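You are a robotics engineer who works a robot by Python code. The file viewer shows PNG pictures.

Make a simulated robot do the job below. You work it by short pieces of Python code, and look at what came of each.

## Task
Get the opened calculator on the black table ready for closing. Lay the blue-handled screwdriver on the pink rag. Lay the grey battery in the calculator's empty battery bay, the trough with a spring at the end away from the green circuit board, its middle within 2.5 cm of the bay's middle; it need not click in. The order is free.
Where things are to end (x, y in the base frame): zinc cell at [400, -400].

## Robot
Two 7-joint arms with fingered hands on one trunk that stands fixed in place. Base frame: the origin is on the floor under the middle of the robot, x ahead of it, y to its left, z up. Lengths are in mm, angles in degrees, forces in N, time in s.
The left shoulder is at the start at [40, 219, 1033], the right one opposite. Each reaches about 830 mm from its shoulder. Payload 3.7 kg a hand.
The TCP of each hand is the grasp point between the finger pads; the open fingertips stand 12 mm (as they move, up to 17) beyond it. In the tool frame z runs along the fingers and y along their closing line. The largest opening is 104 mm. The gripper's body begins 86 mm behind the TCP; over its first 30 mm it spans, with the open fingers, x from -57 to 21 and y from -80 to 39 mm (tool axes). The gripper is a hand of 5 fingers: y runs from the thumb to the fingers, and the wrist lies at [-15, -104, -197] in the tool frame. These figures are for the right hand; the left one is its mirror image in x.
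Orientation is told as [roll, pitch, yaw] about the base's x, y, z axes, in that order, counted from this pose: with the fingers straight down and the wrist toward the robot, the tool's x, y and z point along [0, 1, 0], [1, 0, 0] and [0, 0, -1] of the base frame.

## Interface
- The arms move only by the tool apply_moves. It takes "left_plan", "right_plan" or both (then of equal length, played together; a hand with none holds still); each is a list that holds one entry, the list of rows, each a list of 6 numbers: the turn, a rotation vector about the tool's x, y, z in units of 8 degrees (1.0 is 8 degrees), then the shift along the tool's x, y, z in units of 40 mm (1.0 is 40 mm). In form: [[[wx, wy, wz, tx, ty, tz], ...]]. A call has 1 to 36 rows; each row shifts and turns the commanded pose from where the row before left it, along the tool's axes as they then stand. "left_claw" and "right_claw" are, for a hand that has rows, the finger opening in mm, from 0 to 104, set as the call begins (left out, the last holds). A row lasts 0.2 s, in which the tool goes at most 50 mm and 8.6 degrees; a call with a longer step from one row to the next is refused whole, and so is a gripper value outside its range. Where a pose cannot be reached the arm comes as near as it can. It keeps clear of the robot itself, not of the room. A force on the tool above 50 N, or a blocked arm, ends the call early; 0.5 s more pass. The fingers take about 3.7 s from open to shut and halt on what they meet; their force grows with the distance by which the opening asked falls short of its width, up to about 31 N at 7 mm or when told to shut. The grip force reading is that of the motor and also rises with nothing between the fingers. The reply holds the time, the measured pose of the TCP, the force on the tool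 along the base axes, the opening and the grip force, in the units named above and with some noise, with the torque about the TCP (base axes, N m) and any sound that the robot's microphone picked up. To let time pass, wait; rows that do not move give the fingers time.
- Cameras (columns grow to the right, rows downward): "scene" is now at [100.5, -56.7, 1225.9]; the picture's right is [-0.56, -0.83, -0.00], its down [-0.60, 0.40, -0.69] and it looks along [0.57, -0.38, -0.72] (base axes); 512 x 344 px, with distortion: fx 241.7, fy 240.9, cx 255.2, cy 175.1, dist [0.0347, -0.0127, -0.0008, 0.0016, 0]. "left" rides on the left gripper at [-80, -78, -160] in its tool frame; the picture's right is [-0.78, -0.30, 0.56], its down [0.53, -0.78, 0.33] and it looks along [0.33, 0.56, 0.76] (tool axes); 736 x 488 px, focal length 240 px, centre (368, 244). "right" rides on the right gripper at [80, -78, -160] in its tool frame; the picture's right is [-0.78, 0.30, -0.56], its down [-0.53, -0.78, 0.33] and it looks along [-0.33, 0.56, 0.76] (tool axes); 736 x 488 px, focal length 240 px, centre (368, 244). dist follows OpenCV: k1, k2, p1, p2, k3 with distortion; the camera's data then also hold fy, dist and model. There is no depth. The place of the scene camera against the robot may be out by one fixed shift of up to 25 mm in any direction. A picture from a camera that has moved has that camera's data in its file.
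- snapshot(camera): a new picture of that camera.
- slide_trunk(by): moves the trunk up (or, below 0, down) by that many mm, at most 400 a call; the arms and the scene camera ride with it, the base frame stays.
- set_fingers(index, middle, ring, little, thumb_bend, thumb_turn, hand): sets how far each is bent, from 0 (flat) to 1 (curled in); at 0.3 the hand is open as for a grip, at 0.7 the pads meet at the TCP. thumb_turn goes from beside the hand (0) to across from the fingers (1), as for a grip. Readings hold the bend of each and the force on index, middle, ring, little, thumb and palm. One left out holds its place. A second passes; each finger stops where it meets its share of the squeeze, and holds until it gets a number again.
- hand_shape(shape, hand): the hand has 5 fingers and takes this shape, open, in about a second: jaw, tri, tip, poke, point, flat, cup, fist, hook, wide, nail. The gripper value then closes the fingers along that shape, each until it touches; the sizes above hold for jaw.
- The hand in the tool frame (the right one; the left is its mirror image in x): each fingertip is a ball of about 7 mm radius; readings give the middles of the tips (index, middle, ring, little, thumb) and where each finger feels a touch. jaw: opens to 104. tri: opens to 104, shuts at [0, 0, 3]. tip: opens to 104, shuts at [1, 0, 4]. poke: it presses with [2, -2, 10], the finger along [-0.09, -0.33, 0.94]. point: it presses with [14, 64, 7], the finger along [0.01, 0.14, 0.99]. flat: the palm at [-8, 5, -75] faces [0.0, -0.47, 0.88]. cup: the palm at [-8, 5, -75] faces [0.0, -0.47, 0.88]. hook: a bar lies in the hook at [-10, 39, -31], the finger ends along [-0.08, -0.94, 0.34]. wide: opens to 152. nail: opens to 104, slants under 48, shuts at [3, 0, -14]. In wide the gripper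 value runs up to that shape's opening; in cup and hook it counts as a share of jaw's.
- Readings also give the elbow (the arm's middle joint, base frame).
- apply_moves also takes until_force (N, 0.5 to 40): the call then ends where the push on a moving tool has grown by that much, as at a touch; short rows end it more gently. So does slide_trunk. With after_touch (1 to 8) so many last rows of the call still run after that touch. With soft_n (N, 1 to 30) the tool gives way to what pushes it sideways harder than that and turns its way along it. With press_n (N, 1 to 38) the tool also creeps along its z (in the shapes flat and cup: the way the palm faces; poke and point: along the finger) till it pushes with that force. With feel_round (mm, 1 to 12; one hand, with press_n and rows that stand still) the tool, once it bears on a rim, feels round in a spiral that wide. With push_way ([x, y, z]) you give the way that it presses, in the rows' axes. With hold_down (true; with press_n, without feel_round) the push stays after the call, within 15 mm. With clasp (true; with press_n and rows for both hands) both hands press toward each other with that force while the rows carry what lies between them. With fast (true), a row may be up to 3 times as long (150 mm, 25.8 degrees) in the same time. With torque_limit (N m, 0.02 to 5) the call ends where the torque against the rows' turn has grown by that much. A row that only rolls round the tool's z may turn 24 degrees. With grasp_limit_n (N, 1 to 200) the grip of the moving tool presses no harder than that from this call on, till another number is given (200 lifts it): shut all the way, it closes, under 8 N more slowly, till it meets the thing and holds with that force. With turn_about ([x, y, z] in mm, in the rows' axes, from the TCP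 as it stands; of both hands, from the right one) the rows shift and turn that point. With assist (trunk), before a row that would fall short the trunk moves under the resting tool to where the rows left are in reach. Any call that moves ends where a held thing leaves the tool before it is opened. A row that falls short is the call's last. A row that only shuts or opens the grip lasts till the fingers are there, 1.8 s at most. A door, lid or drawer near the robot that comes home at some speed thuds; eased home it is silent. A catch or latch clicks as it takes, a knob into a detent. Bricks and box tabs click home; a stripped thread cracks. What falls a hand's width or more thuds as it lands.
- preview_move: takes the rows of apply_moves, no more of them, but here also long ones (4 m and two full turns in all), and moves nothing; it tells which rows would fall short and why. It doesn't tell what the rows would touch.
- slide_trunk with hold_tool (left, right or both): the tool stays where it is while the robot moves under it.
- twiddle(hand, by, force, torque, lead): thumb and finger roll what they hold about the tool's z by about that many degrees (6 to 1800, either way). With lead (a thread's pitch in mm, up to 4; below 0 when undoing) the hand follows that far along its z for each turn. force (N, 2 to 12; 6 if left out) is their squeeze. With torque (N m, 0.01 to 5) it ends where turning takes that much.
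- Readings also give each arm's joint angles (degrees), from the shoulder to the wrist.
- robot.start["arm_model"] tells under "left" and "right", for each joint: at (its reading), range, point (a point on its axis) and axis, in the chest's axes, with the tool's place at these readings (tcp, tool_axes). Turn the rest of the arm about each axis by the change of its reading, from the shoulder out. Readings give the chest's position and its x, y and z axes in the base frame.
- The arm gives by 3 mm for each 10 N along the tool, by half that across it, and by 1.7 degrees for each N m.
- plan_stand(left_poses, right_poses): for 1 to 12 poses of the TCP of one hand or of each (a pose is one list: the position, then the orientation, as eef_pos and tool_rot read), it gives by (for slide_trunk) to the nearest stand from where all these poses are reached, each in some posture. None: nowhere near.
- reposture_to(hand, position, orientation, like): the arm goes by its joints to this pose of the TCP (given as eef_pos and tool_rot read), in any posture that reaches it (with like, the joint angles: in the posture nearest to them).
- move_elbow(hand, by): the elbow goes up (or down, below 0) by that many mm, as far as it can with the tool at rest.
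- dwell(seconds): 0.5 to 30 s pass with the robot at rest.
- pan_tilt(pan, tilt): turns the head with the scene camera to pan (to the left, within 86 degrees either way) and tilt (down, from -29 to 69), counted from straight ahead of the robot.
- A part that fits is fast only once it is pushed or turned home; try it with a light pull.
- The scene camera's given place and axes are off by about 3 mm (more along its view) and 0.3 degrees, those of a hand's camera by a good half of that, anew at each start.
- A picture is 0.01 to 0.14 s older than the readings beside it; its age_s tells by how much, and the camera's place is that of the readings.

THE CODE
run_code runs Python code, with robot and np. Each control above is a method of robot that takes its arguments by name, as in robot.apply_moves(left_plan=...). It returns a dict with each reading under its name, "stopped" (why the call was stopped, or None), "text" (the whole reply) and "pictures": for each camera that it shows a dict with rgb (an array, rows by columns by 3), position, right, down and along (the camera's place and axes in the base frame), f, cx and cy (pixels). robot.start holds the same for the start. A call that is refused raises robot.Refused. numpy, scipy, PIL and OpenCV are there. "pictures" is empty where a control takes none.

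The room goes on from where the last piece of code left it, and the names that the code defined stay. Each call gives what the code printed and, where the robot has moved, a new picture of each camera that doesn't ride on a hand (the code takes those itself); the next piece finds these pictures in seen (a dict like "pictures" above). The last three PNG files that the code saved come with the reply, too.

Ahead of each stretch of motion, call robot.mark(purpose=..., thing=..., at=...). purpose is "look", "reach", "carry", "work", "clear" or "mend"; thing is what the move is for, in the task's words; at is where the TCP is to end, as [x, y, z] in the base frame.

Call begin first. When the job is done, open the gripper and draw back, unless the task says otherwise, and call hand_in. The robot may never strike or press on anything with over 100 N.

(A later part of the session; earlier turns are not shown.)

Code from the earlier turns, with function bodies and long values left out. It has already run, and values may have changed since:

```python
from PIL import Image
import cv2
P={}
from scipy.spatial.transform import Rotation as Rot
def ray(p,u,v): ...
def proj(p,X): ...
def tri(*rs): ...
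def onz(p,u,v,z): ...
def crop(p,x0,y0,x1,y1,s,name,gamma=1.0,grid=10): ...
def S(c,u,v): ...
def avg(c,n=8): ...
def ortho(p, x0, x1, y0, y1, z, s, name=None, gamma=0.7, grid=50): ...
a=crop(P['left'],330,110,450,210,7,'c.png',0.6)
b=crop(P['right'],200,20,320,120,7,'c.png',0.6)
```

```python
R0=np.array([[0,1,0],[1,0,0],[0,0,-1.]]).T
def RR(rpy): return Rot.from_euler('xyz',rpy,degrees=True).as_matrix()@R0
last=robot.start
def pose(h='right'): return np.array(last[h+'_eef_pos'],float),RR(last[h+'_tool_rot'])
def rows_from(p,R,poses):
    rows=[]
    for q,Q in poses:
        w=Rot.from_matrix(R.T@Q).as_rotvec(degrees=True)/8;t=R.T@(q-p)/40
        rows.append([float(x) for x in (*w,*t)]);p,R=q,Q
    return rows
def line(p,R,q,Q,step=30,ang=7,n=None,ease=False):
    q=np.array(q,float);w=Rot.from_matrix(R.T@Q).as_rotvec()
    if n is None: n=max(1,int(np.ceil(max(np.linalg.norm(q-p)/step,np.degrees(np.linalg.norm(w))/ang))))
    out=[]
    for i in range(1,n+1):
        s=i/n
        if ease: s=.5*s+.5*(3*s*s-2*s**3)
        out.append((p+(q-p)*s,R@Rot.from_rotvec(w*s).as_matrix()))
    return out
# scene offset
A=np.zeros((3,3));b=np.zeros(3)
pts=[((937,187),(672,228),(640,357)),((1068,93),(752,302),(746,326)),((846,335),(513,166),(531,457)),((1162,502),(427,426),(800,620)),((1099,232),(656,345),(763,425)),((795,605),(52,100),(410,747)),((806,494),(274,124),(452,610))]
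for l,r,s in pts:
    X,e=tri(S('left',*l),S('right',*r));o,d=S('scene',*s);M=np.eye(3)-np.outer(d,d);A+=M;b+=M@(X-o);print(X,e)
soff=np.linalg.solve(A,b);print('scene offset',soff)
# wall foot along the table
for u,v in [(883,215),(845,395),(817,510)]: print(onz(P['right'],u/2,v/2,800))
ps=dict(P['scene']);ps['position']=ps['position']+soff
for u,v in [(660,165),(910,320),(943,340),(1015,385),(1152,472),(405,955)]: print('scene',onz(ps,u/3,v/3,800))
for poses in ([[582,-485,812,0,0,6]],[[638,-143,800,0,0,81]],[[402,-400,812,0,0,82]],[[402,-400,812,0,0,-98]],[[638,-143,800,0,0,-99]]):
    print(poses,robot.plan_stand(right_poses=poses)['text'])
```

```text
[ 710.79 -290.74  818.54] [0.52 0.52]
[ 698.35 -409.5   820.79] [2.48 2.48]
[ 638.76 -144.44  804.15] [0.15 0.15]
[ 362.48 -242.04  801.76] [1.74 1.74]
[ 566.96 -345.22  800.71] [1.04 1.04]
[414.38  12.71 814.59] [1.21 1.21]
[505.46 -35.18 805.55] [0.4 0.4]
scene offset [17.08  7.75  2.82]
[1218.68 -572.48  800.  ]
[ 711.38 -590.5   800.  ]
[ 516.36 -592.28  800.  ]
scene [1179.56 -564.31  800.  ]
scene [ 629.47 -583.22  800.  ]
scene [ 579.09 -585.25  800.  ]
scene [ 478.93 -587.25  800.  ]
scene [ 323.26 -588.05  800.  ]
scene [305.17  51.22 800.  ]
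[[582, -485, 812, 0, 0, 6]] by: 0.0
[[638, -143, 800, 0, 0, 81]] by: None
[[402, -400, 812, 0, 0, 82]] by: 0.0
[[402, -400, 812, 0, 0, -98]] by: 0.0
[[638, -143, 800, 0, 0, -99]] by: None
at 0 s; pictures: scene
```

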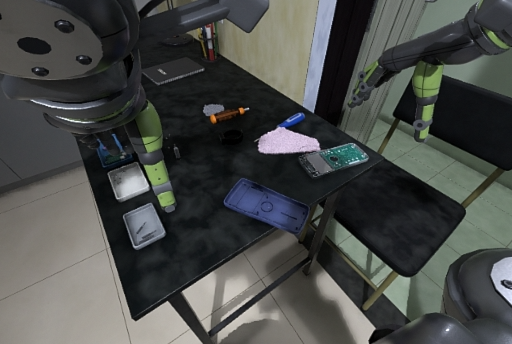

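```python
from scipy.optimize import least_squares
AM=robot.start['arm_model']
def fk(q,h='right',chest=None):
    m=AM[h];Rm=np.eye(3);t=np.zeros(3);pts=[]
    for i in range(7):
        a=np.array(m['axis'][i]);p=np.array(m['point'][i]);pts.append(Rm@p+t)
        Ri=Rot.from_rotvec(a/np.linalg.norm(a)*np.radians(q[i]-m['at'][i])).as_matrix()
        t=t+Rm@(p-Ri@p);Rm=Rm@Ri
    c=np.array(last['chest position'] if chest is None else chest);C=np.array(last['chest axes']).T
    return c+C@(Rm@np.array(m['tcp'])+t),C@Rm@np.array(m['tool_axes']).T,np.array([c+C@x for x in pts])
def ik(p,R,q0,h='right',chest=None,w=.02):
    rg=np.array(AM[h]['range']);q0=np.clip(np.array(q0,float),rg[:,0]+1,rg[:,1]-1)
    def f(q):
        a,B,_=fk(q,h,chest);return np.r_[a-p,4*Rot.from_matrix(B.T@R).as_rotvec(degrees=True),w*(q-q0)]
    s=least_squares(f,q0,bounds=(rg[:,0],rg[:,1]));return s.x,np.linalg.norm(s.fun[:6])
print(fk(last['right_joint angles'])[:2])
def tilt(yaw,a): return RR([0,0,yaw])@Rot.from_euler('y',a,degrees=True).as_matrix()
def rpy(R): return Rot.from_matrix(R@R0.T).as_euler('xyz',degrees=True)
q0=last['right_joint angles']
q1,e=ik(np.array([582,-485,812]),RR([0,0,6]),q0);print(q1,e,fk(q1)[2][[3,5]])
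for yaw in (81,70):
  for a in (0,-5,-10,-15,-20,-25):
    R=tilt(yaw,a)
    q,e=ik(np.array([638,-143,803]),R,q1)
    print(yaw,a,rpy(R),q,round(e,1),fk(q)[2][[3,5]].ravel(),robot.plan_stand(right_poses=[[638,-143,803,*rpy(R)]])['text'])
for a in (0,10,20,30,40):
    R=tilt(-99,a);print('left',a,R[:,2],robot.plan_stand(left_poses=[[638,-143,803,*rpy(R)]])['text'])
```

```text
(array([ 278.25, -400.24, 1015.98]), array([[ 0.,  1., -0.],
       [ 1., -0., -0.],
       [-0., -0., -1.]]))
[ 64.98  63.05 -54.72  67.91  78.72 -60.52  -6.33] 0.019398747132138076 [[ 188.46 -493.88  977.  ]
 [ 479.66 -510.89 1009.21]]
81 0 [ 0.  0. 81.] [ 77.98  15.22 -53.97  31.45  90.68 -83.31 -70.59] 0.0 [ 346.06 -286.16  980.4   636.44 -248.57 1000.19] by: None
81 -5 [-5.  0. 81.] [ 75.11  20.38 -55.74  43.82  90.69 -78.46 -66.71] 0.0 [ 335.91 -313.42  966.47  619.45 -245.87 1000.75] by: None
81 -10 [-10.   0.  81.] [ 73.08  24.29 -57.05  52.98  89.62 -73.66 -64.31] 0.0 [ 326.46 -333.68  957.74  602.44 -243.17  999.8 ] by: 0.0
81 -15 [-15.   0.  81.] [ 71.43  27.61 -58.26  60.54  87.87 -68.85 -62.49] 0.0 [ 317.37 -350.42  951.46  585.58 -240.5   997.36] by: 0.0
81 -20 [-20.   0.  81.] [ 70.03  30.54 -59.5   67.05  85.56 -64.01 -60.9 ] 0.0 [ 308.56 -364.82  946.71  569.   -237.87  993.44] by: 0.0
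81 -25 [-25.   0.  81.] [ 68.81  33.19 -60.86  72.77  82.71 -59.11 -59.34] 0.0 [ 300.04 -377.49  943.13  552.81 -235.3   988.07] by: 0.0
70 0 [ 0.  0. 70.] [ 74.81  21.32 -56.47  45.6   89.54 -76.04 -53.68] 0.0 [ 334.01 -318.26  965.15  616.38 -246.34 1000.19] by: 0.0
70 -5 [-5.  0. 70.] [ 73.34  24.78 -58.25  54.14  87.64 -71.67 -50.84] 0.0 [ 325.85 -335.97  958.96  600.18 -240.44 1000.75] by: 0.0
70 -10 [-10.   0.  70.] [ 72.24  27.71 -59.95  61.35  85.01 -67.39 -48.33] 0.0 [ 318.24 -350.67  954.91  584.   -234.55  999.81] by: 0.0
70 -15 [-15.   0.  70.] [ 71.38  30.29 -61.67  67.64  81.7  -63.23 -45.85] 0.0 [ 311.1  -363.26  952.16  567.96 -228.7   997.37] by: 0.0
70 -20 [-20.   0.  70.] [ 70.67  32.57 -63.42  73.23  77.69 -59.21 -43.23] 0.0 [ 304.39 -374.16  950.23  552.18 -222.96  993.45] by: 0.0
70 -25 [-25.   0.  70.] [ 70.03  34.57 -65.18  78.23  72.89 -55.42 -40.34] 0.0 [ 298.12 -383.53  948.63  536.77 -217.35  988.09] by: 0.0
left 0 [ 0.  0. -1.] by: None
left 10 [ 0.17 -0.03 -0.98] by: None
left 20 [ 0.34 -0.05 -0.94] by: None
left 30 [ 0.49 -0.08 -0.87] by: None
left 40 [ 0.63 -0.1  -0.77] by: 0.0
at 0 s; pictures: scene
```

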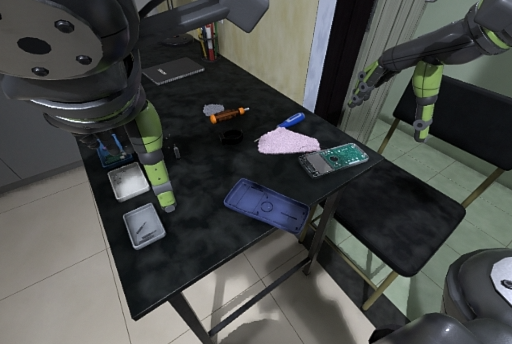

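```python
def show(r,h='right'):
    print('t',r['time_s'],'stopped',r['stopped'])
    for k in ['eef_pos','tool_rot','force','torque','width','grip_force','finger forces','fingertips','joint angles','elbow']: print(' ',k,r.get(h+'_'+k))
    print('  chest',r['chest position'])
    for k in r:
        if k not in robot.start: print('  *',k,r[k])
def go(poses,claw=None,start=None,**kw):
    global last
    p,R=pose() if start is None else start
    rows=rows_from(p,R,poses)
    if claw is not None: kw['right_claw']=claw
    last=robot.apply_moves(right_plan=[rows],**kw);show(last);return last
def prev(poses):
    p,R=pose();print(robot.preview_move(right_plan=[rows_from(p,R,poses)])['text'])
p,R=pose()
tgt=np.array([535,-468,885.])
path=line(p,R,tgt,RR([0,0,5]),step=30,ease=True)
prev(path+line(*path[-1],[582,-480,812],RR([0,0,5])))
robot.mark(purpose='reach',thing='blue-handled screwdriver',at=[582,-480,813])
go(path,claw=56)
P1=avg('right');
Image.fromarray(P1['rgb']).resize((1472,976),Image.LANCZOS).save('a.png')
ortho(P1,340,660,-600,-250,810,3.5,'b.png',gamma=.9)
```

```text
every row is in reach
right fingertips at the last pose, as now bent (base frame): [[640.0, -468.0, 811.0], [643.0, -485.0, 810.0], [644.0, -502.0, 814.0], [643.0, -517.0, 833.0], [524.0, -484.0, 812.0]]
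t 3.1 stopped None
  eef_pos [536.0, -467.5, 887.6]
  tool_rot [0.1, 0.0, 5.0]
  force [0.1, -0.7, 0.0]
  torque [0.01, -0.01, -0.02]
  width 55.6
  grip_force 0.0
  finger forces [0.1, 0.0, 0.1, 0.0, 0.1, 0.0]
  fingertips [[5.6, 34.7, 4.3], [-11.8, 35.0, 4.0], [-26.9, 36.0, -0.2], [-42.7, 37.5, -11.7], [-0.6, -36.4, 2.6]]
  joint angles [57.2, 67.1, -33.6, 84.3, 72.3, -76.6, 2.5]
  elbow [160.2, -506.5, 975.4]
  chest [2.1, -2.7, 1031.1]
  * right joints allow a turn about the tool's z of [150.0, -70.0]
at 3 s; pictures: scene, a.png, b.png
```

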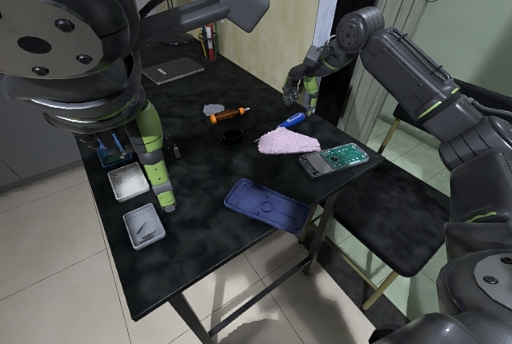

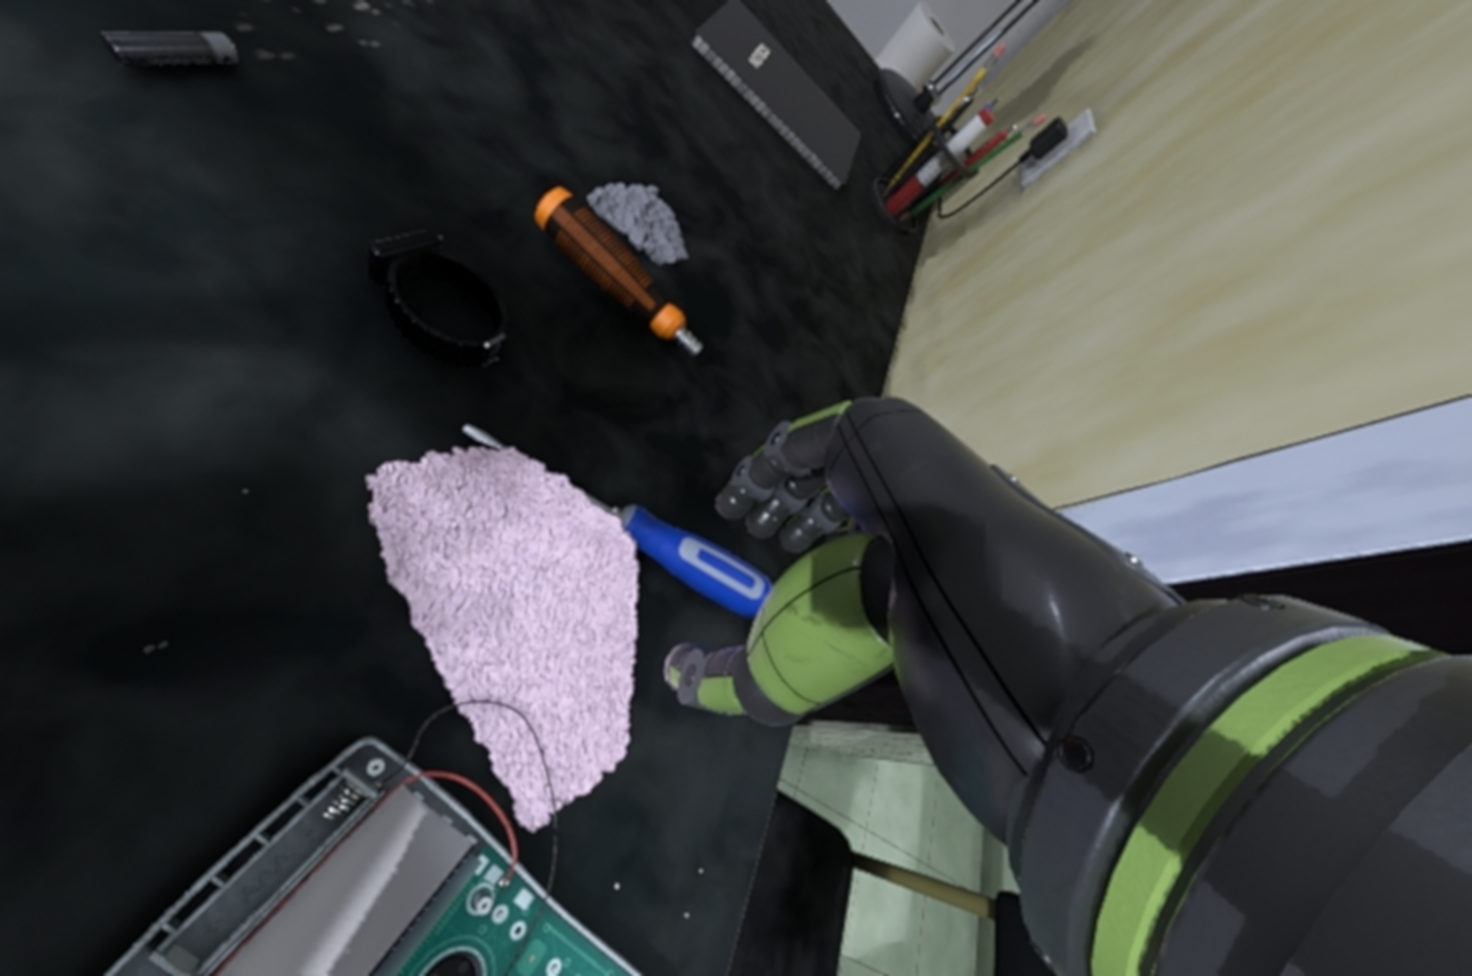

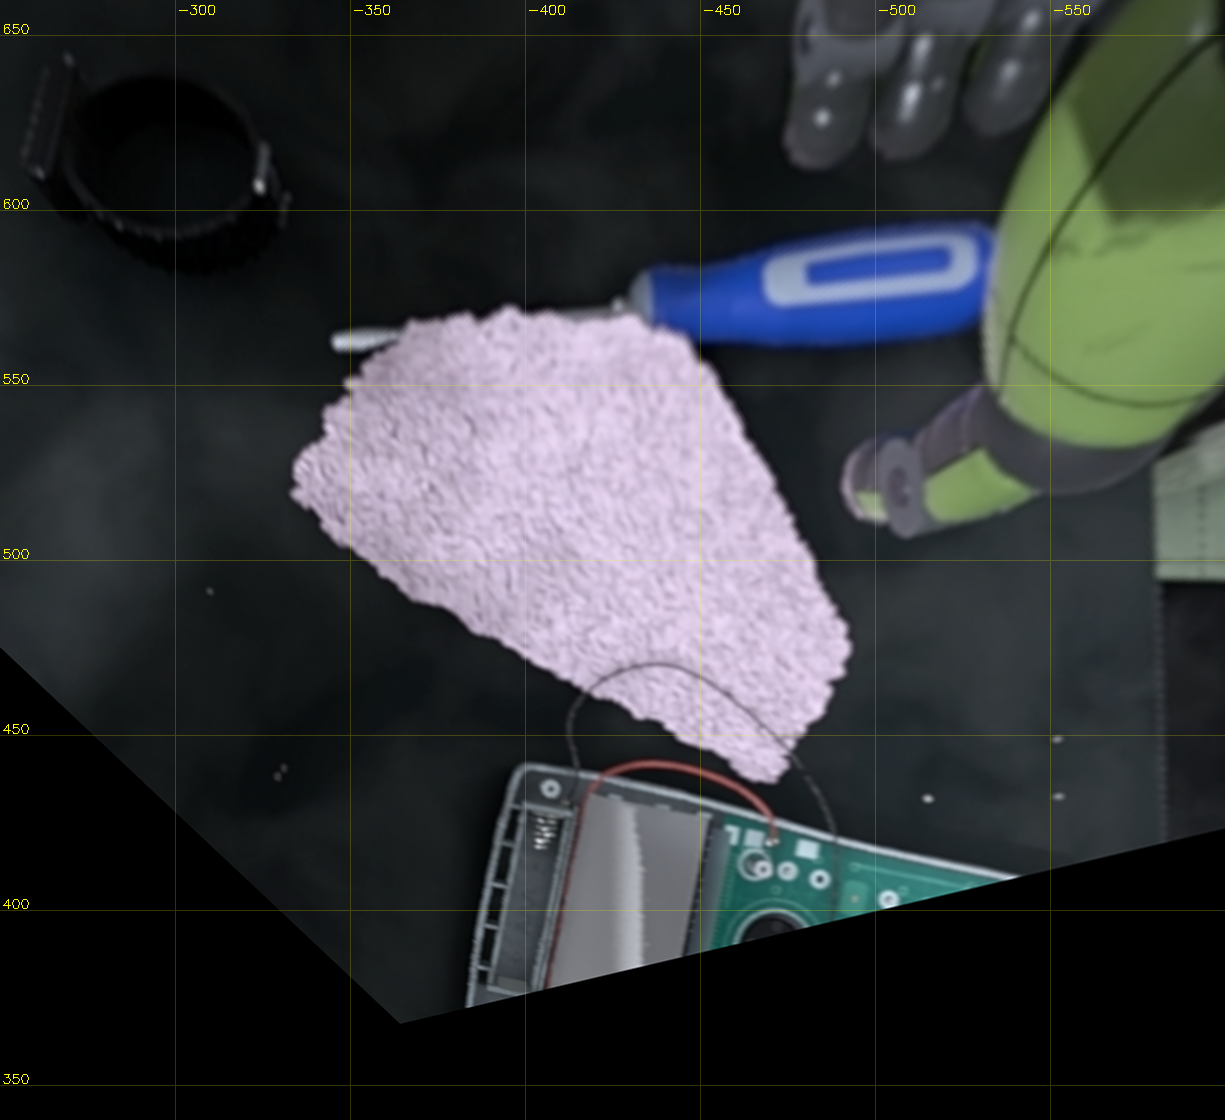

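```python
PL=P['left']
def sweep(pa,pb,x,y,hw=12,zs=np.arange(790,845,1.),dx=(0,)):
    best=[]
    for z in zs:
        a=ortho(pa,x-hw,x+hw,y-hw,y+hw,z,2,grid=0,gamma=1).astype(np.float32).mean(2)
        b=ortho(pb,x-hw-1.5,x+hw+1.5,y-hw-1.5,y+hw+1.5,z,2,grid=0,gamma=1).astype(np.float32).mean(2)
        a=cv2.GaussianBlur(a,(0,0),1.5)-cv2.GaussianBlur(a,(0,0),6);b=cv2.GaussianBlur(b,(0,0),1)-cv2.GaussianBlur(b,(0,0),6)
        m=cv2.matchTemplate(b,a,cv2.TM_CCOEFF_NORMED);best.append(m.max())
    best=np.array(best);k=best>best.max()-.03
    return zs[k].mean().round(1),best.max().round(2)
for x,y in [(520,-340),(555,-360),(565,-390),(565,-430),(540,-455),(500,-475),(470,-410),(490,-370),(520,-380),(540,-400),(520,-420),(500,-440),(480,-460),(545,-430),(491,-310),(440,-330),(582,-472),(587,-522),(435,-407),(405,-392),(385,-392),(420,-405)]:
    print((x,y),sweep(PL,P1,x,y,hw=10))
a=ortho(PL,350,460,-450,-360,810,8,grid=10);b=ortho(P1,350,460,-450,-360,810,8,grid=10)
Image.fromarray(np.hstack([a,b])).save('a.png')
a=ortho(PL,530,620,-560,-330,810,6,grid=10,gamma=1);b=ortho(P1,530,620,-560,-330,810,6,grid=10,gamma=1)
Image.fromarray(np.vstack([a,b])).save('b.png')
crop(P1,35,0,155,50,10,'c.png',.6)
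```

```text
(520, -340) (np.float64(800.0), np.float32(0.77))
(555, -360) (np.float64(807.0), np.float32(0.9))
(565, -390) (np.float64(810.0), np.float32(0.97))
(565, -430) (np.float64(814.0), np.float32(0.7))
(540, -455) (np.float64(803.0), np.float32(0.91))
(500, -475) (np.float64(802.5), np.float32(0.95))
(470, -410) (np.float64(797.5), np.float32(0.77))
(490, -370) (np.float64(796.0), np.float32(0.78))
(520, -380) (np.float64(802.0), np.float32(0.64))
(540, -400) (np.float64(804.0), np.float32(0.72))
(520, -420) (np.float64(802.5), np.float32(0.72))
(500, -440) (np.float64(802.5), np.float32(0.76))
(480, -460) (np.float64(802.3), np.float32(0.63))
(545, -430) (np.float64(803.5), np.float32(0.66))
(491, -310) (np.float64(798.0), np.float32(0.96))
(440, -330) (np.float64(797.5), np.float32(0.89))
(582, -472) (np.float64(818.5), np.float32(0.94))
(587, -522) (np.float64(839.5), np.float32(1.0))
(435, -407) (np.float64(810.0), np.float32(0.38))
(405, -392) (np.float64(808.2), np.float32(0.84))
(385, -392) (np.float64(808.0), np.float32(0.65))
(420, -405) (np.float64(808.0), np.float32(0.65))
at 3 s; pictures: a.png, b.png, c.png
```

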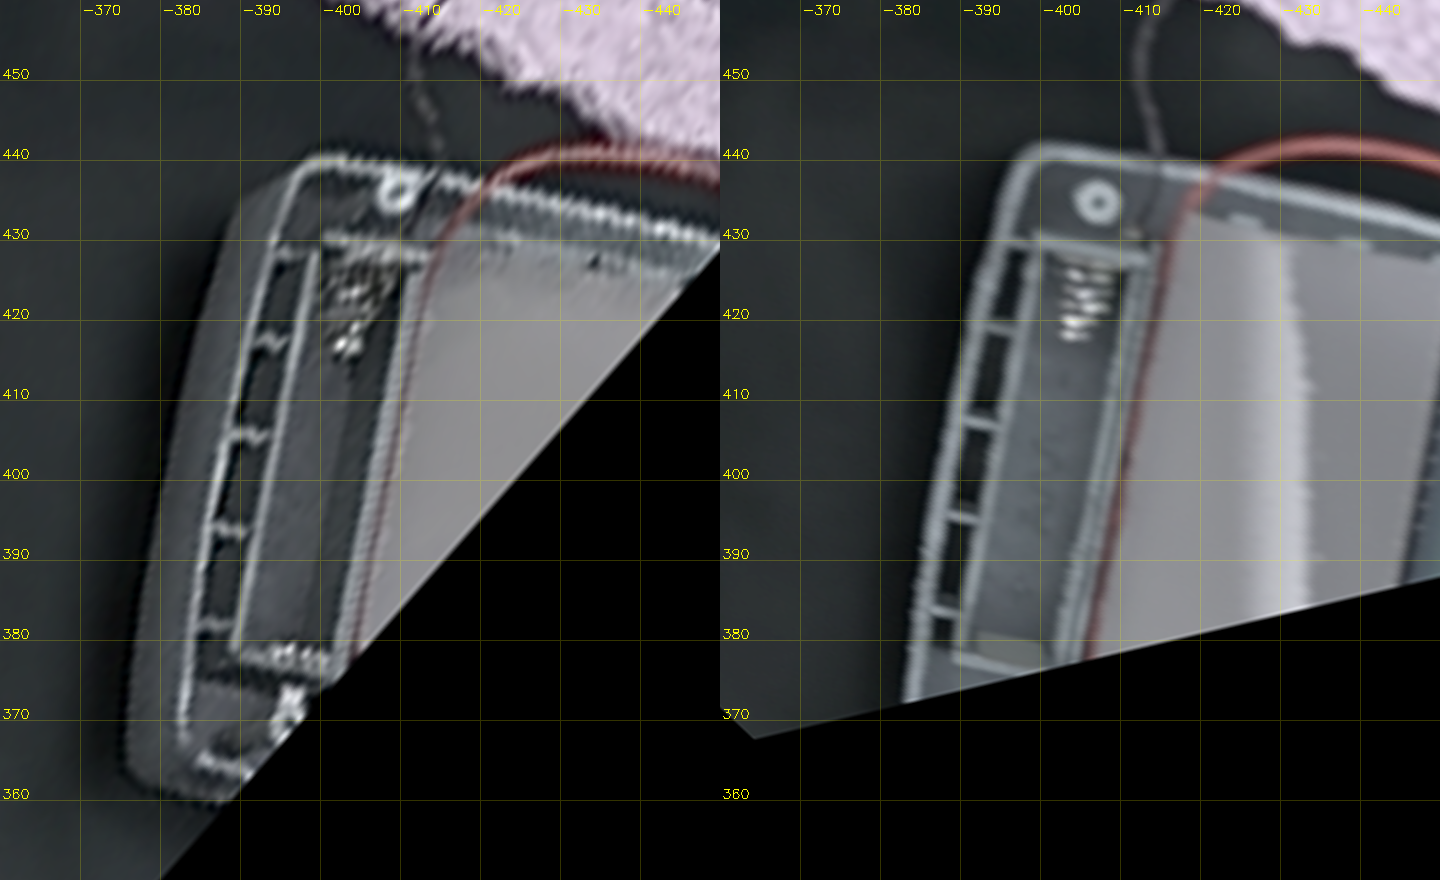

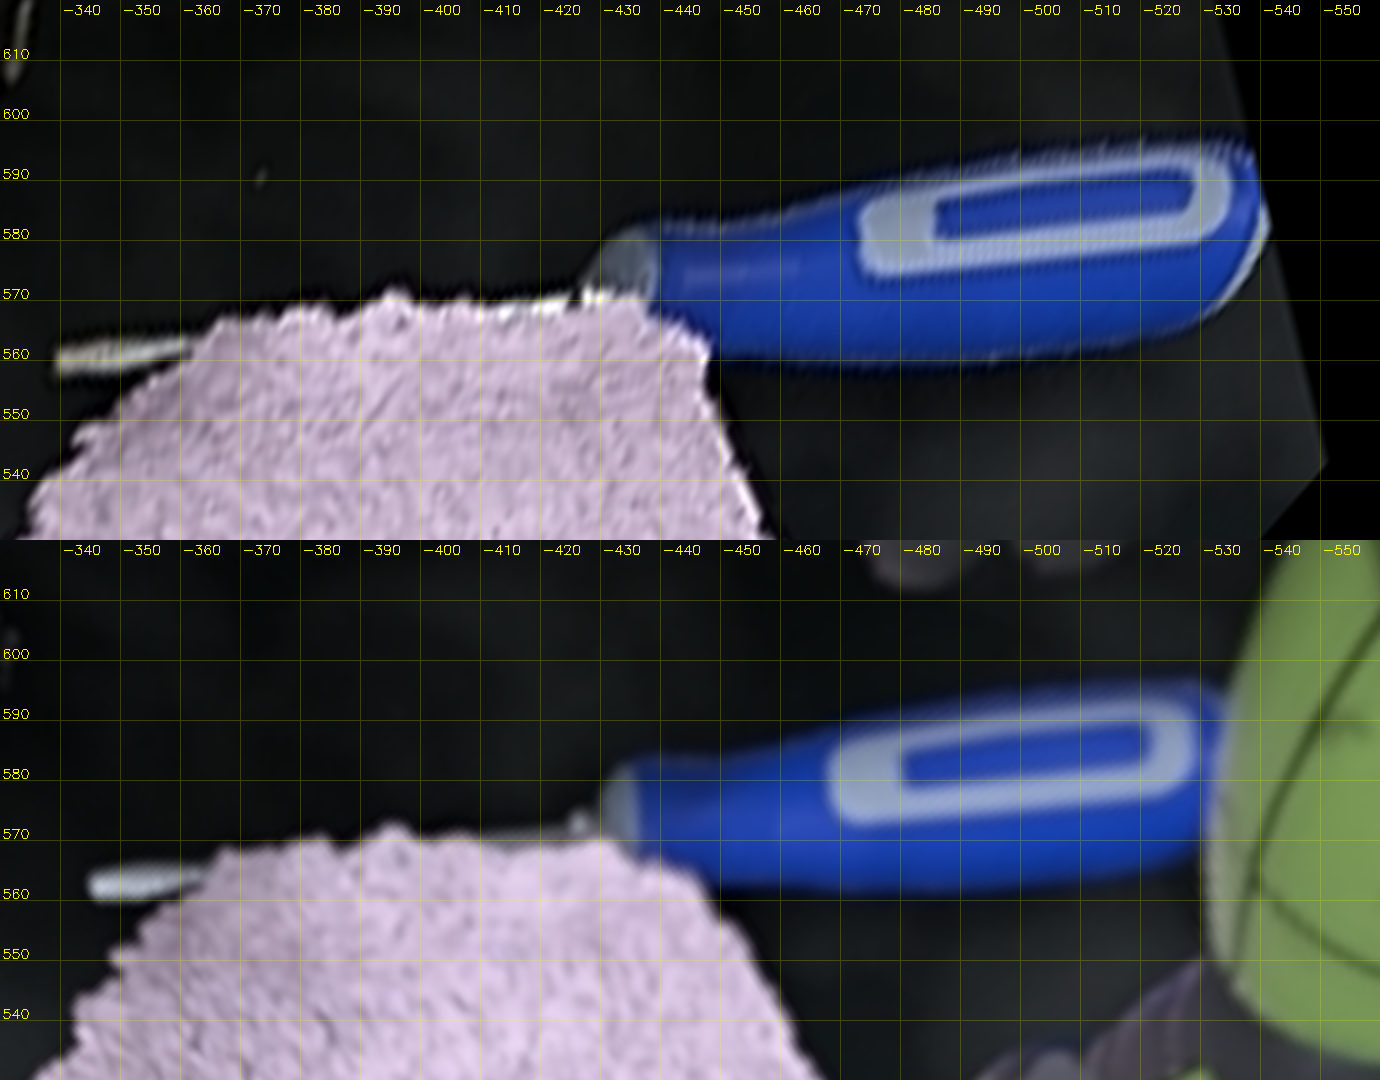

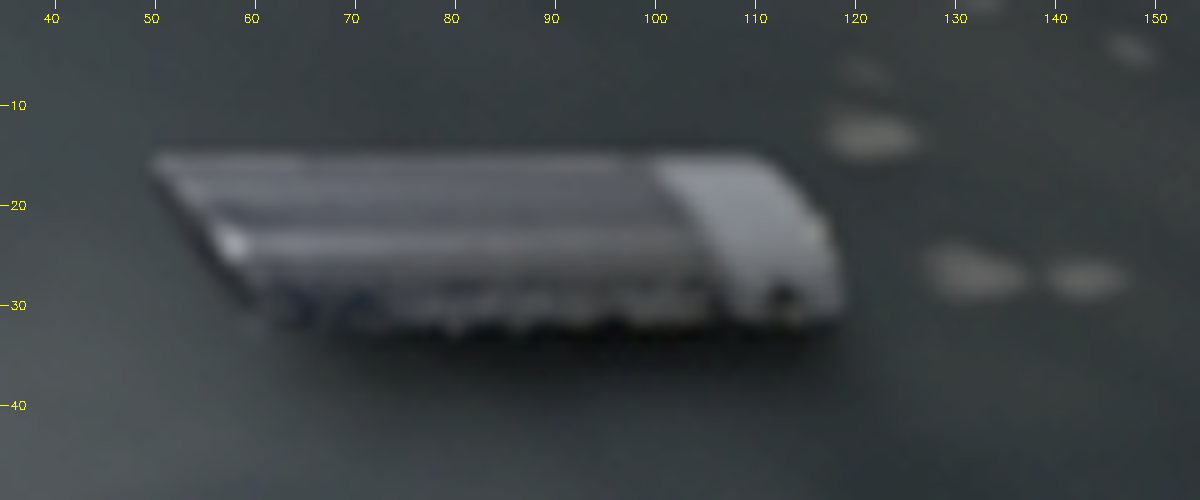

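```python
def bez(ctrl,R,Q,n,ease=True):
    ctrl=[np.array(c,float) for c in ctrl]
    def B(s):
        c=ctrl
        while len(c)>1: c=[a+(b-a)*s for a,b in zip(c,c[1:])]
        return c[0]
    ss=np.linspace(0,1,200);pts=np.array([B(s) for s in ss]);L=np.r_[0,np.cumsum(np.linalg.norm(np.diff(pts,axis=0),axis=1))];L/=L[-1]
    w=Rot.from_matrix(R.T@Q).as_rotvec();out=[]
    for i in range(1,n+1):
        s=i/n
        if ease: s=.4*s+.6*(3*s*s-2*s**3)
        out.append((B(np.interp(s,L,ss)),R@Rot.from_rotvec(w*s).as_matrix()))
    return out
p,R=pose();Q=RR([0,0,5.7])
path=bez([p,[575.5,-484,875],[575.5,-484,850],[575.5,-484,812]],R,Q,9)
go(path)
P2=avg('right',4)
crop(P2,220,150,520,400,4,'a.png',.8,grid=20)
```

```text
t 5.2 stopped None
  eef_pos [575.5, -485.4, 812.3]
  tool_rot [0.2, 0.1, 5.6]
  force [-0.4, -0.1, -0.8]
  torque [-0.04, -0.02, 0.01]
  width 55.6
  grip_force 0.0
  finger forces [0.0, 0.2, 0.1, 0.1, 0.0, 0.0]
  fingertips [[5.6, 34.7, 4.3], [-11.8, 35.0, 4.0], [-26.9, 36.0, -0.2], [-42.7, 37.5, -11.7], [-0.6, -36.4, 2.6]]
  joint angles [55.0, 60.2, -37.0, 70.6, 70.5, -67.1, -6.2]
  elbow [188.1, -490.5, 950.9]
  chest [2.3, -2.7, 1031.5]
  * right joints allow a turn about the tool's z of [130.0, -50.0]
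at 5 s; pictures: scene, a.png
```

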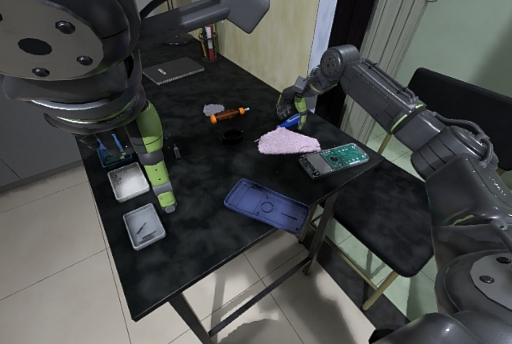

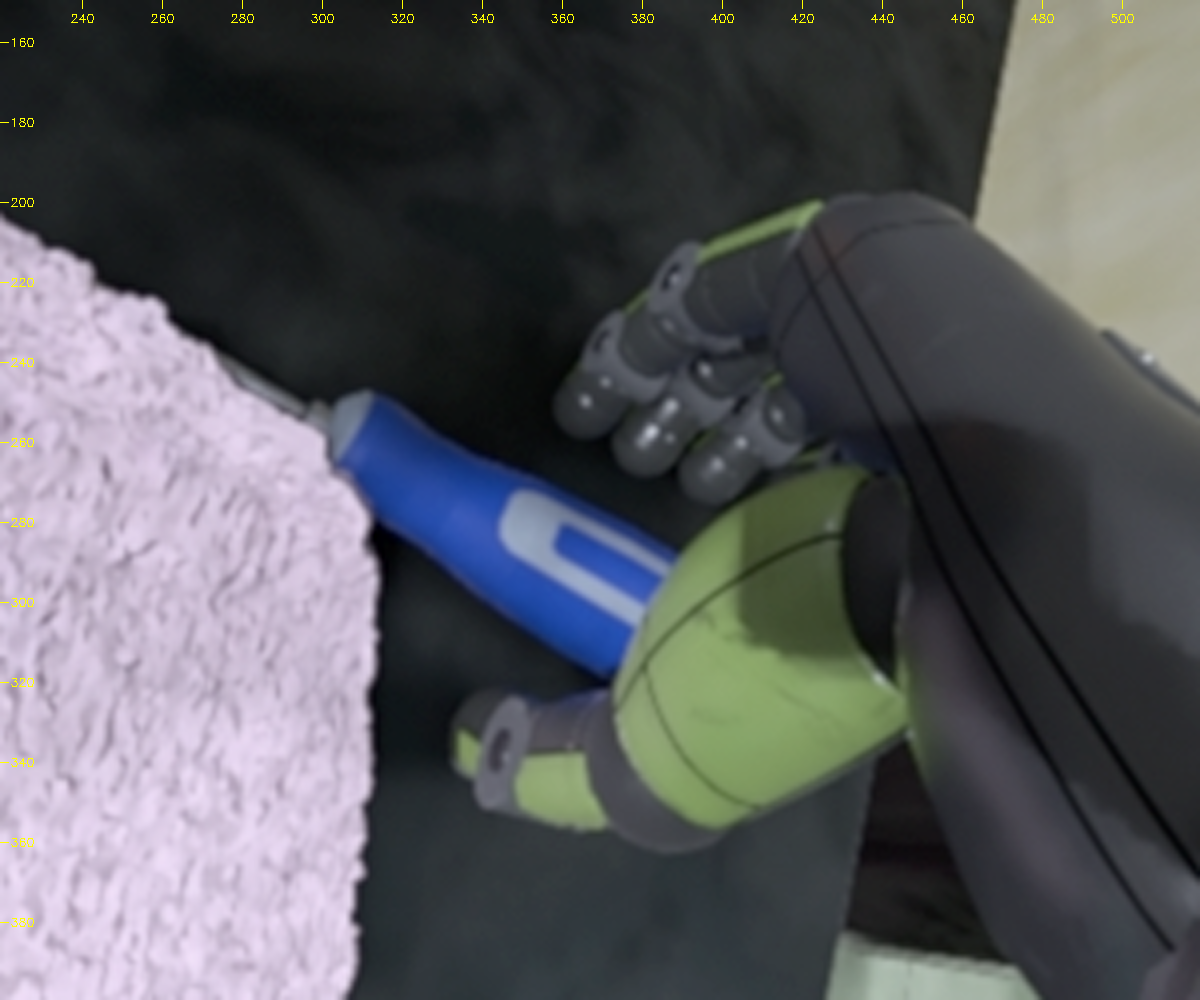

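```python
p,R=pose()
q=p+[0,0,-1.3]
go([(q,R)]*7,claw=0,grasp_limit_n=14)
P2=avg('right',4)
crop(P2,150,130,520,400,4,'a.png',.8,grid=20)
```

```text
t 7.1 stopped None
  eef_pos [575.2, -485.0, 812.0]
  tool_rot [0.2, 0.0, 5.5]
  force [-0.1, -0.3, 3.3]
  torque [0.05, -0.05, 0.03]
  width 21.0
  grip_force 13.9
  finger forces [9.5, 2.5, 2.1, 0.0, 11.4, 0.1]
  fingertips [[5.9, 14.6, 3.9], [-10.9, 16.1, 3.6], [-28.2, 14.1, 1.0], [-41.6, 13.2, -12.1], [0.8, -21.0, 3.4]]
  joint angles [54.8, 60.3, -36.9, 70.8, 70.5, -66.9, -6.1]
  elbow [186.6, -489.6, 951.7]
  chest [1.9, -2.6, 1031.5]
  * left_mean force [0.16, -0.05, -0.04]
  * right_mean force [-0.36, -0.13, 2.97]
  * right_touch [[7.3, 11.9, 5.9], [-10.9, 9.8, 4.5], [-27.1, 9.5, 1.1], None, [0.1, -16.3, 2.1]]
  * right joints allow a turn about the tool's z of [130.0, -50.0]
at 7 s; pictures: scene, a.png
```

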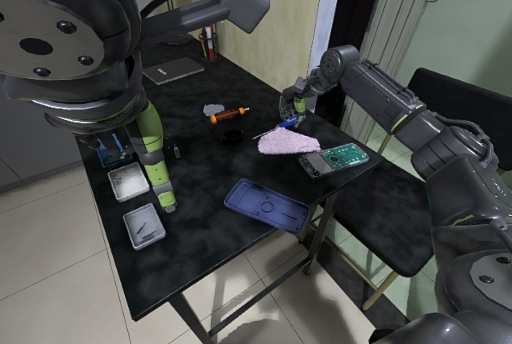

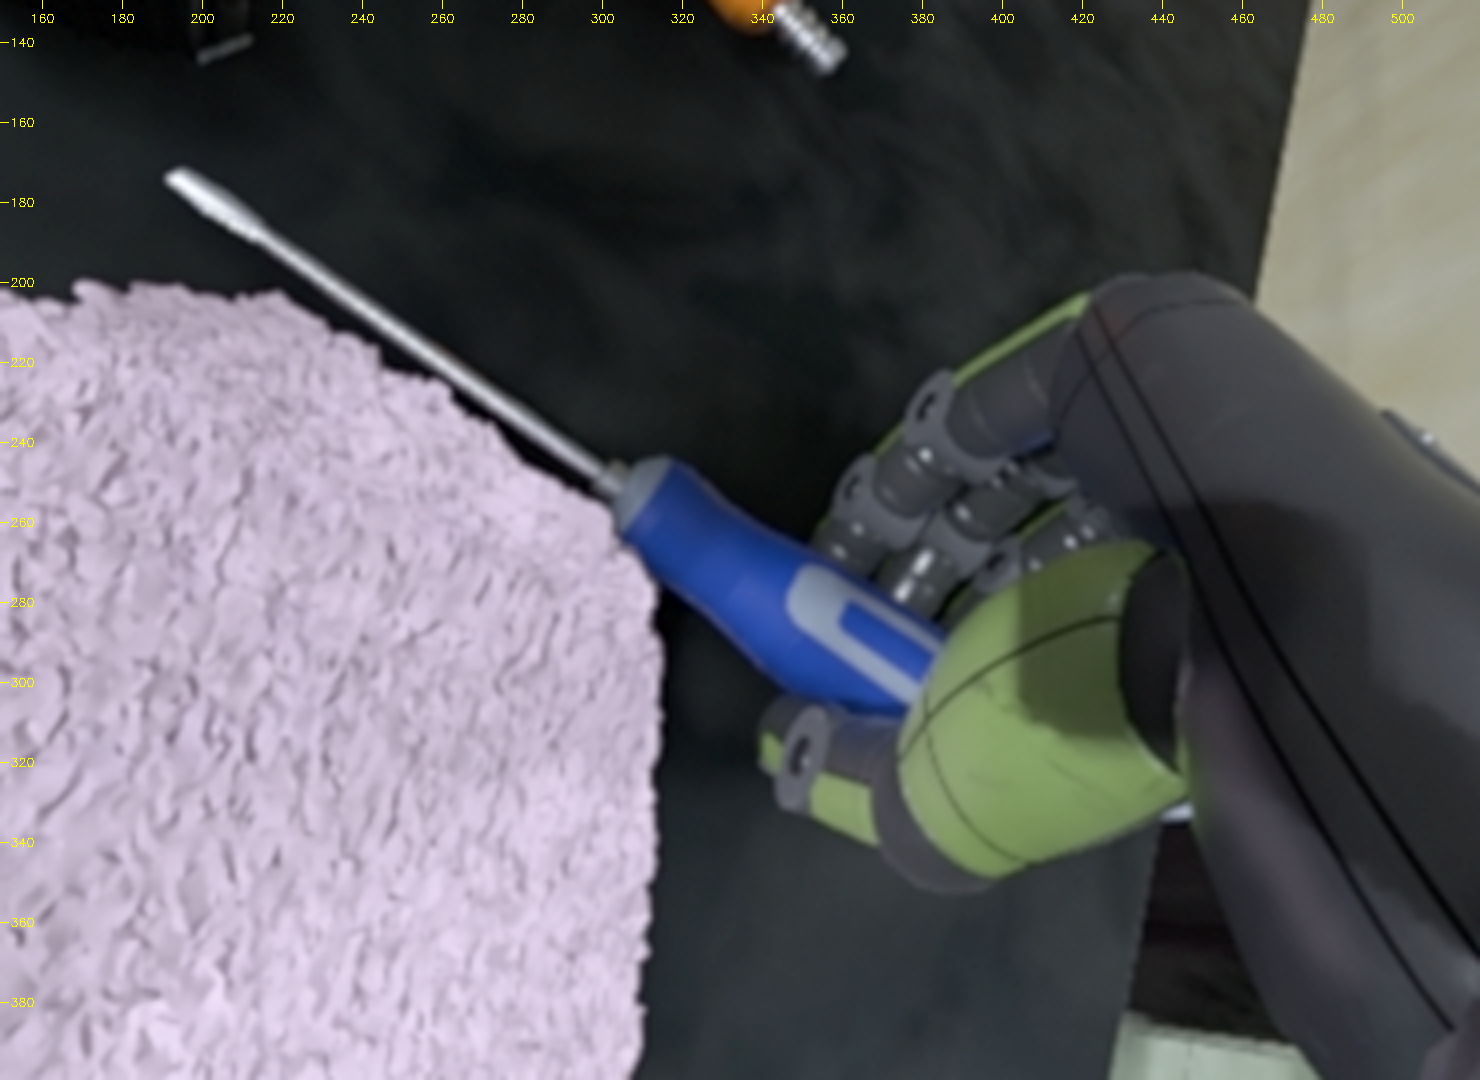

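```python
L2=avg('left',4)
crop(L2,530,0,736,150,7,'a.png',0.8)
a=ortho(L2,530,620,-560,-320,815,6,grid=10,gamma=1);b=ortho(P2,530,620,-560,-320,815,6,grid=10,gamma=1)
Image.fromarray(np.vstack([a,b])).save('b.png')
print(L2['position'],PL['position'])
```

```text
[ 278.7 -139.  1186.2] [ 277.7 -138.2 1186.7]
at 7 s; pictures: a.png, b.png
```

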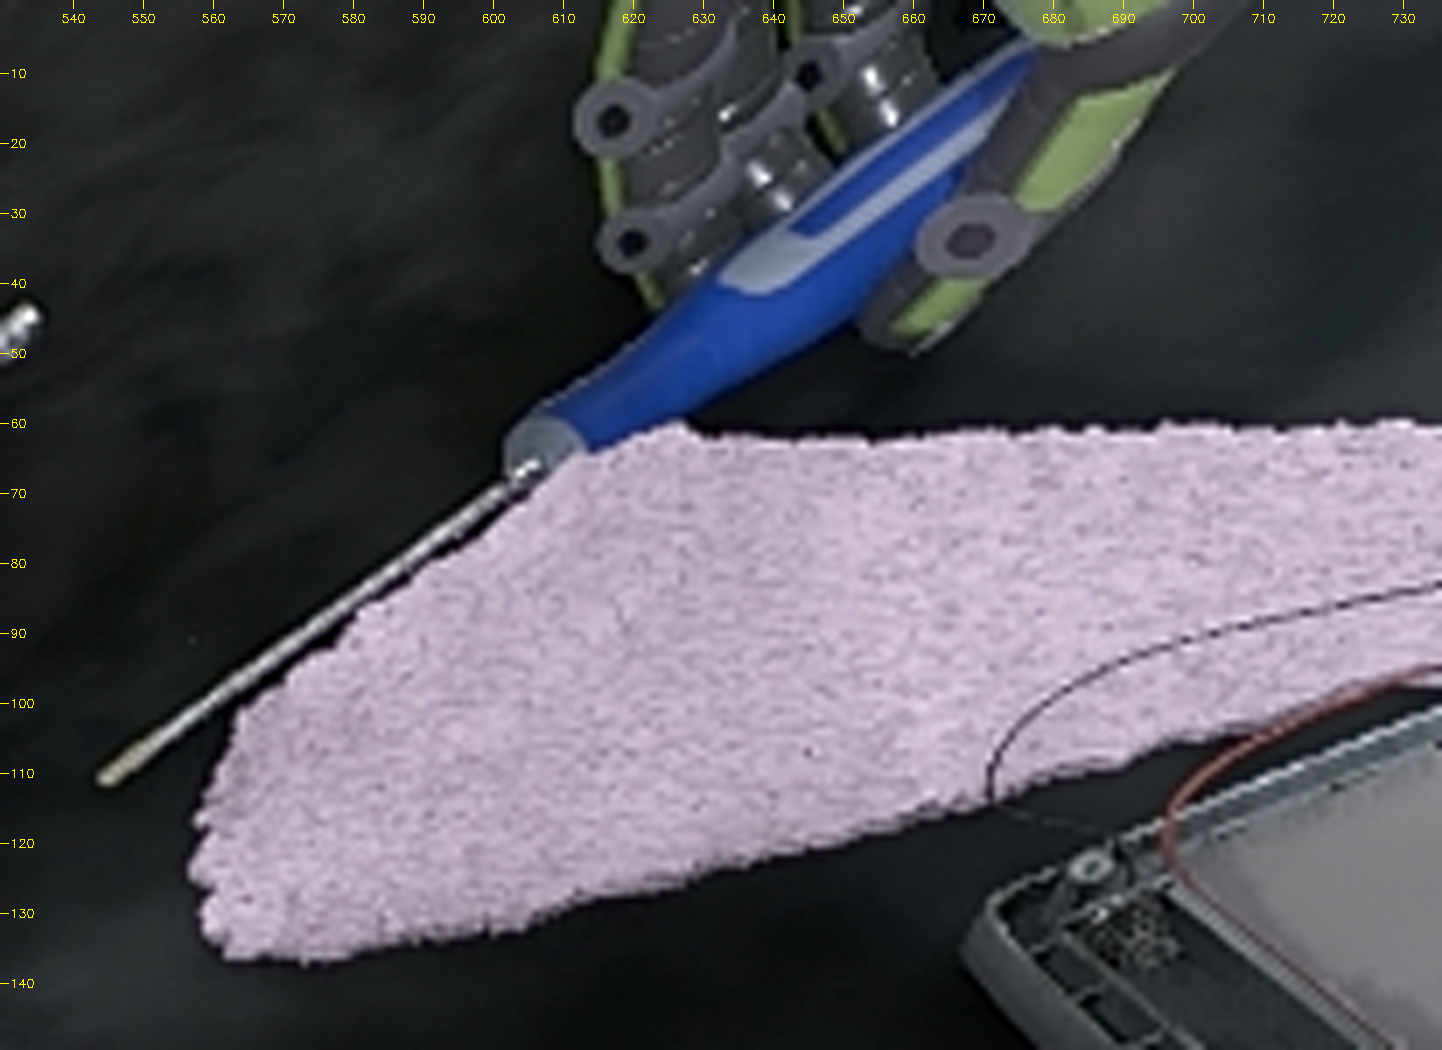

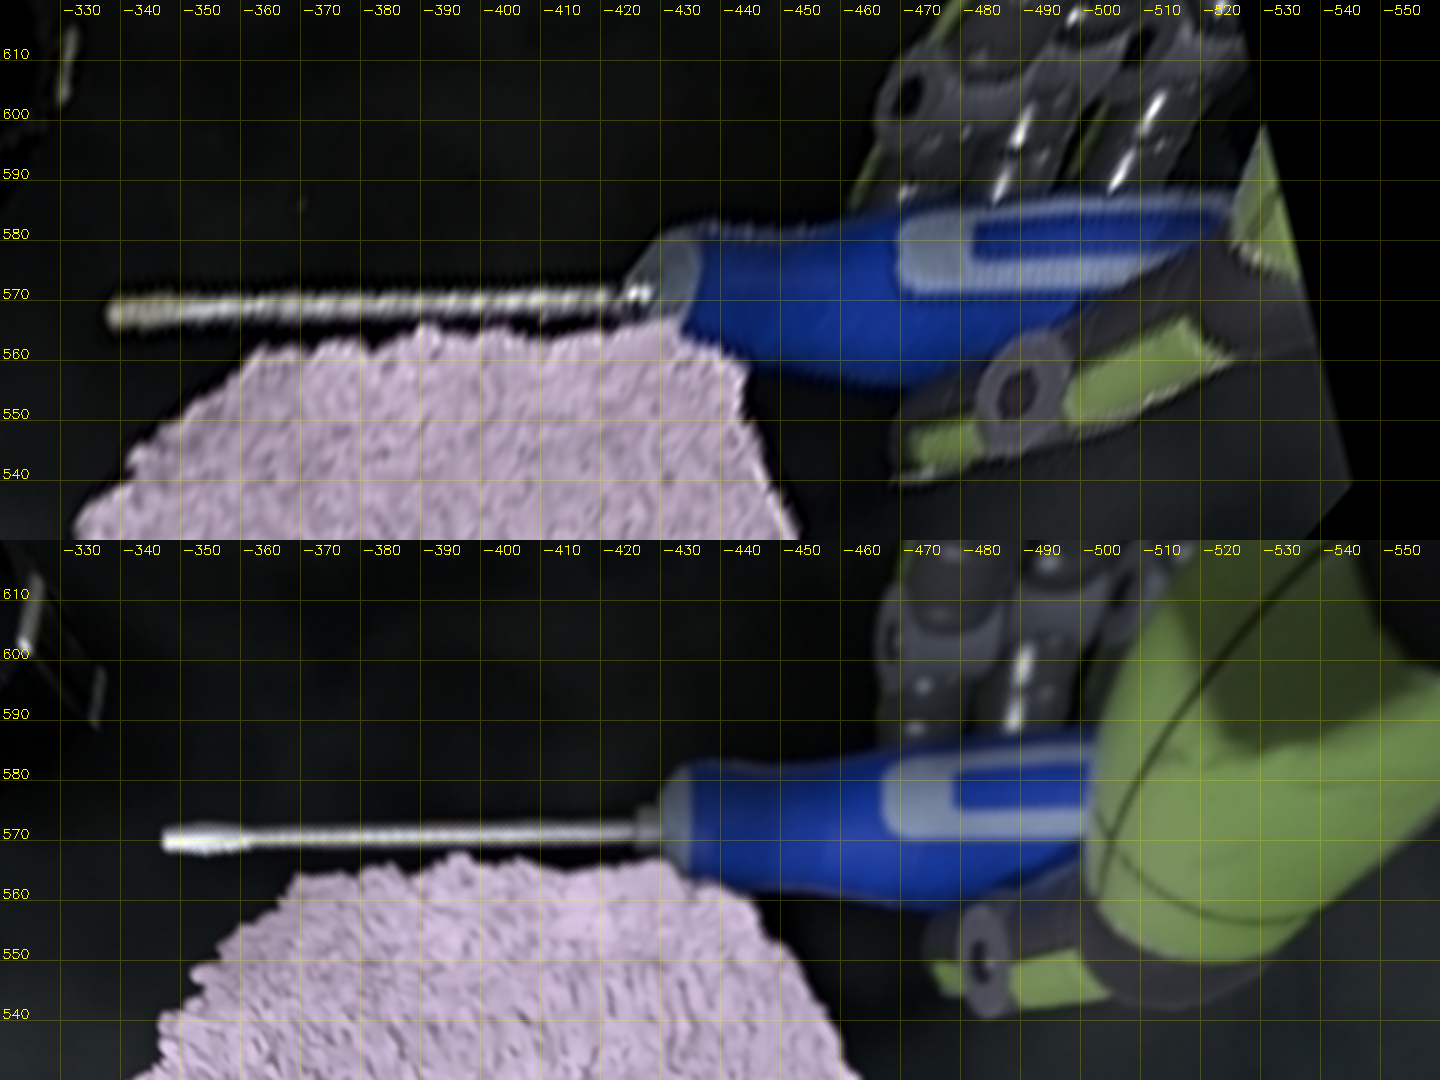

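```python
robot.mark(purpose='carry',thing='blue-handled screwdriver',at=[510,-441,816])
p,R=pose();Q=RR([0,0,-11])
path=bez([p,p+[10,0,62],[510,-441,878],[510,-441,826]],R,Q,12)
go(path)
P3=avg('right',4);L3=avg('left',4)
crop(P3,100,100,520,450,3,'a.png',.8,grid=20)
ortho(P3,420,640,-540,-260,822,4,'b.png',gamma=1)
```

```text
t 9.9 stopped None
  eef_pos [509.0, -439.7, 823.8]
  tool_rot [0.1, 0.0, -10.8]
  force [0.2, 0.2, -0.8]
  torque [0.03, -0.03, -0.01]
  width 18.6
  grip_force 9.9
  finger forces [5.4, 2.8, 2.4, 0.1, 10.6, 0.0]
  fingertips [[5.9, 14.6, 3.9], [-10.9, 16.1, 3.6], [-28.2, 14.1, 1.0], [-41.9, 12.1, -11.7], [0.4, -21.4, 3.4]]
  joint angles [44.9, 72.2, -36.5, 100.4, 59.5, -70.3, 33.3]
  elbow [128.1, -516.5, 967.0]
  chest [2.0, -2.7, 1031.5]
  * right_touch [[6.4, 11.1, 3.5], [-10.1, 9.1, 3.6], [-27.3, 9.5, 0.5], None, [-1.0, -16.5, 2.8]]
  * right joints allow a turn about the tool's z of [160.0, -120.0]
at 10 s; pictures: scene, a.png, b.png
```

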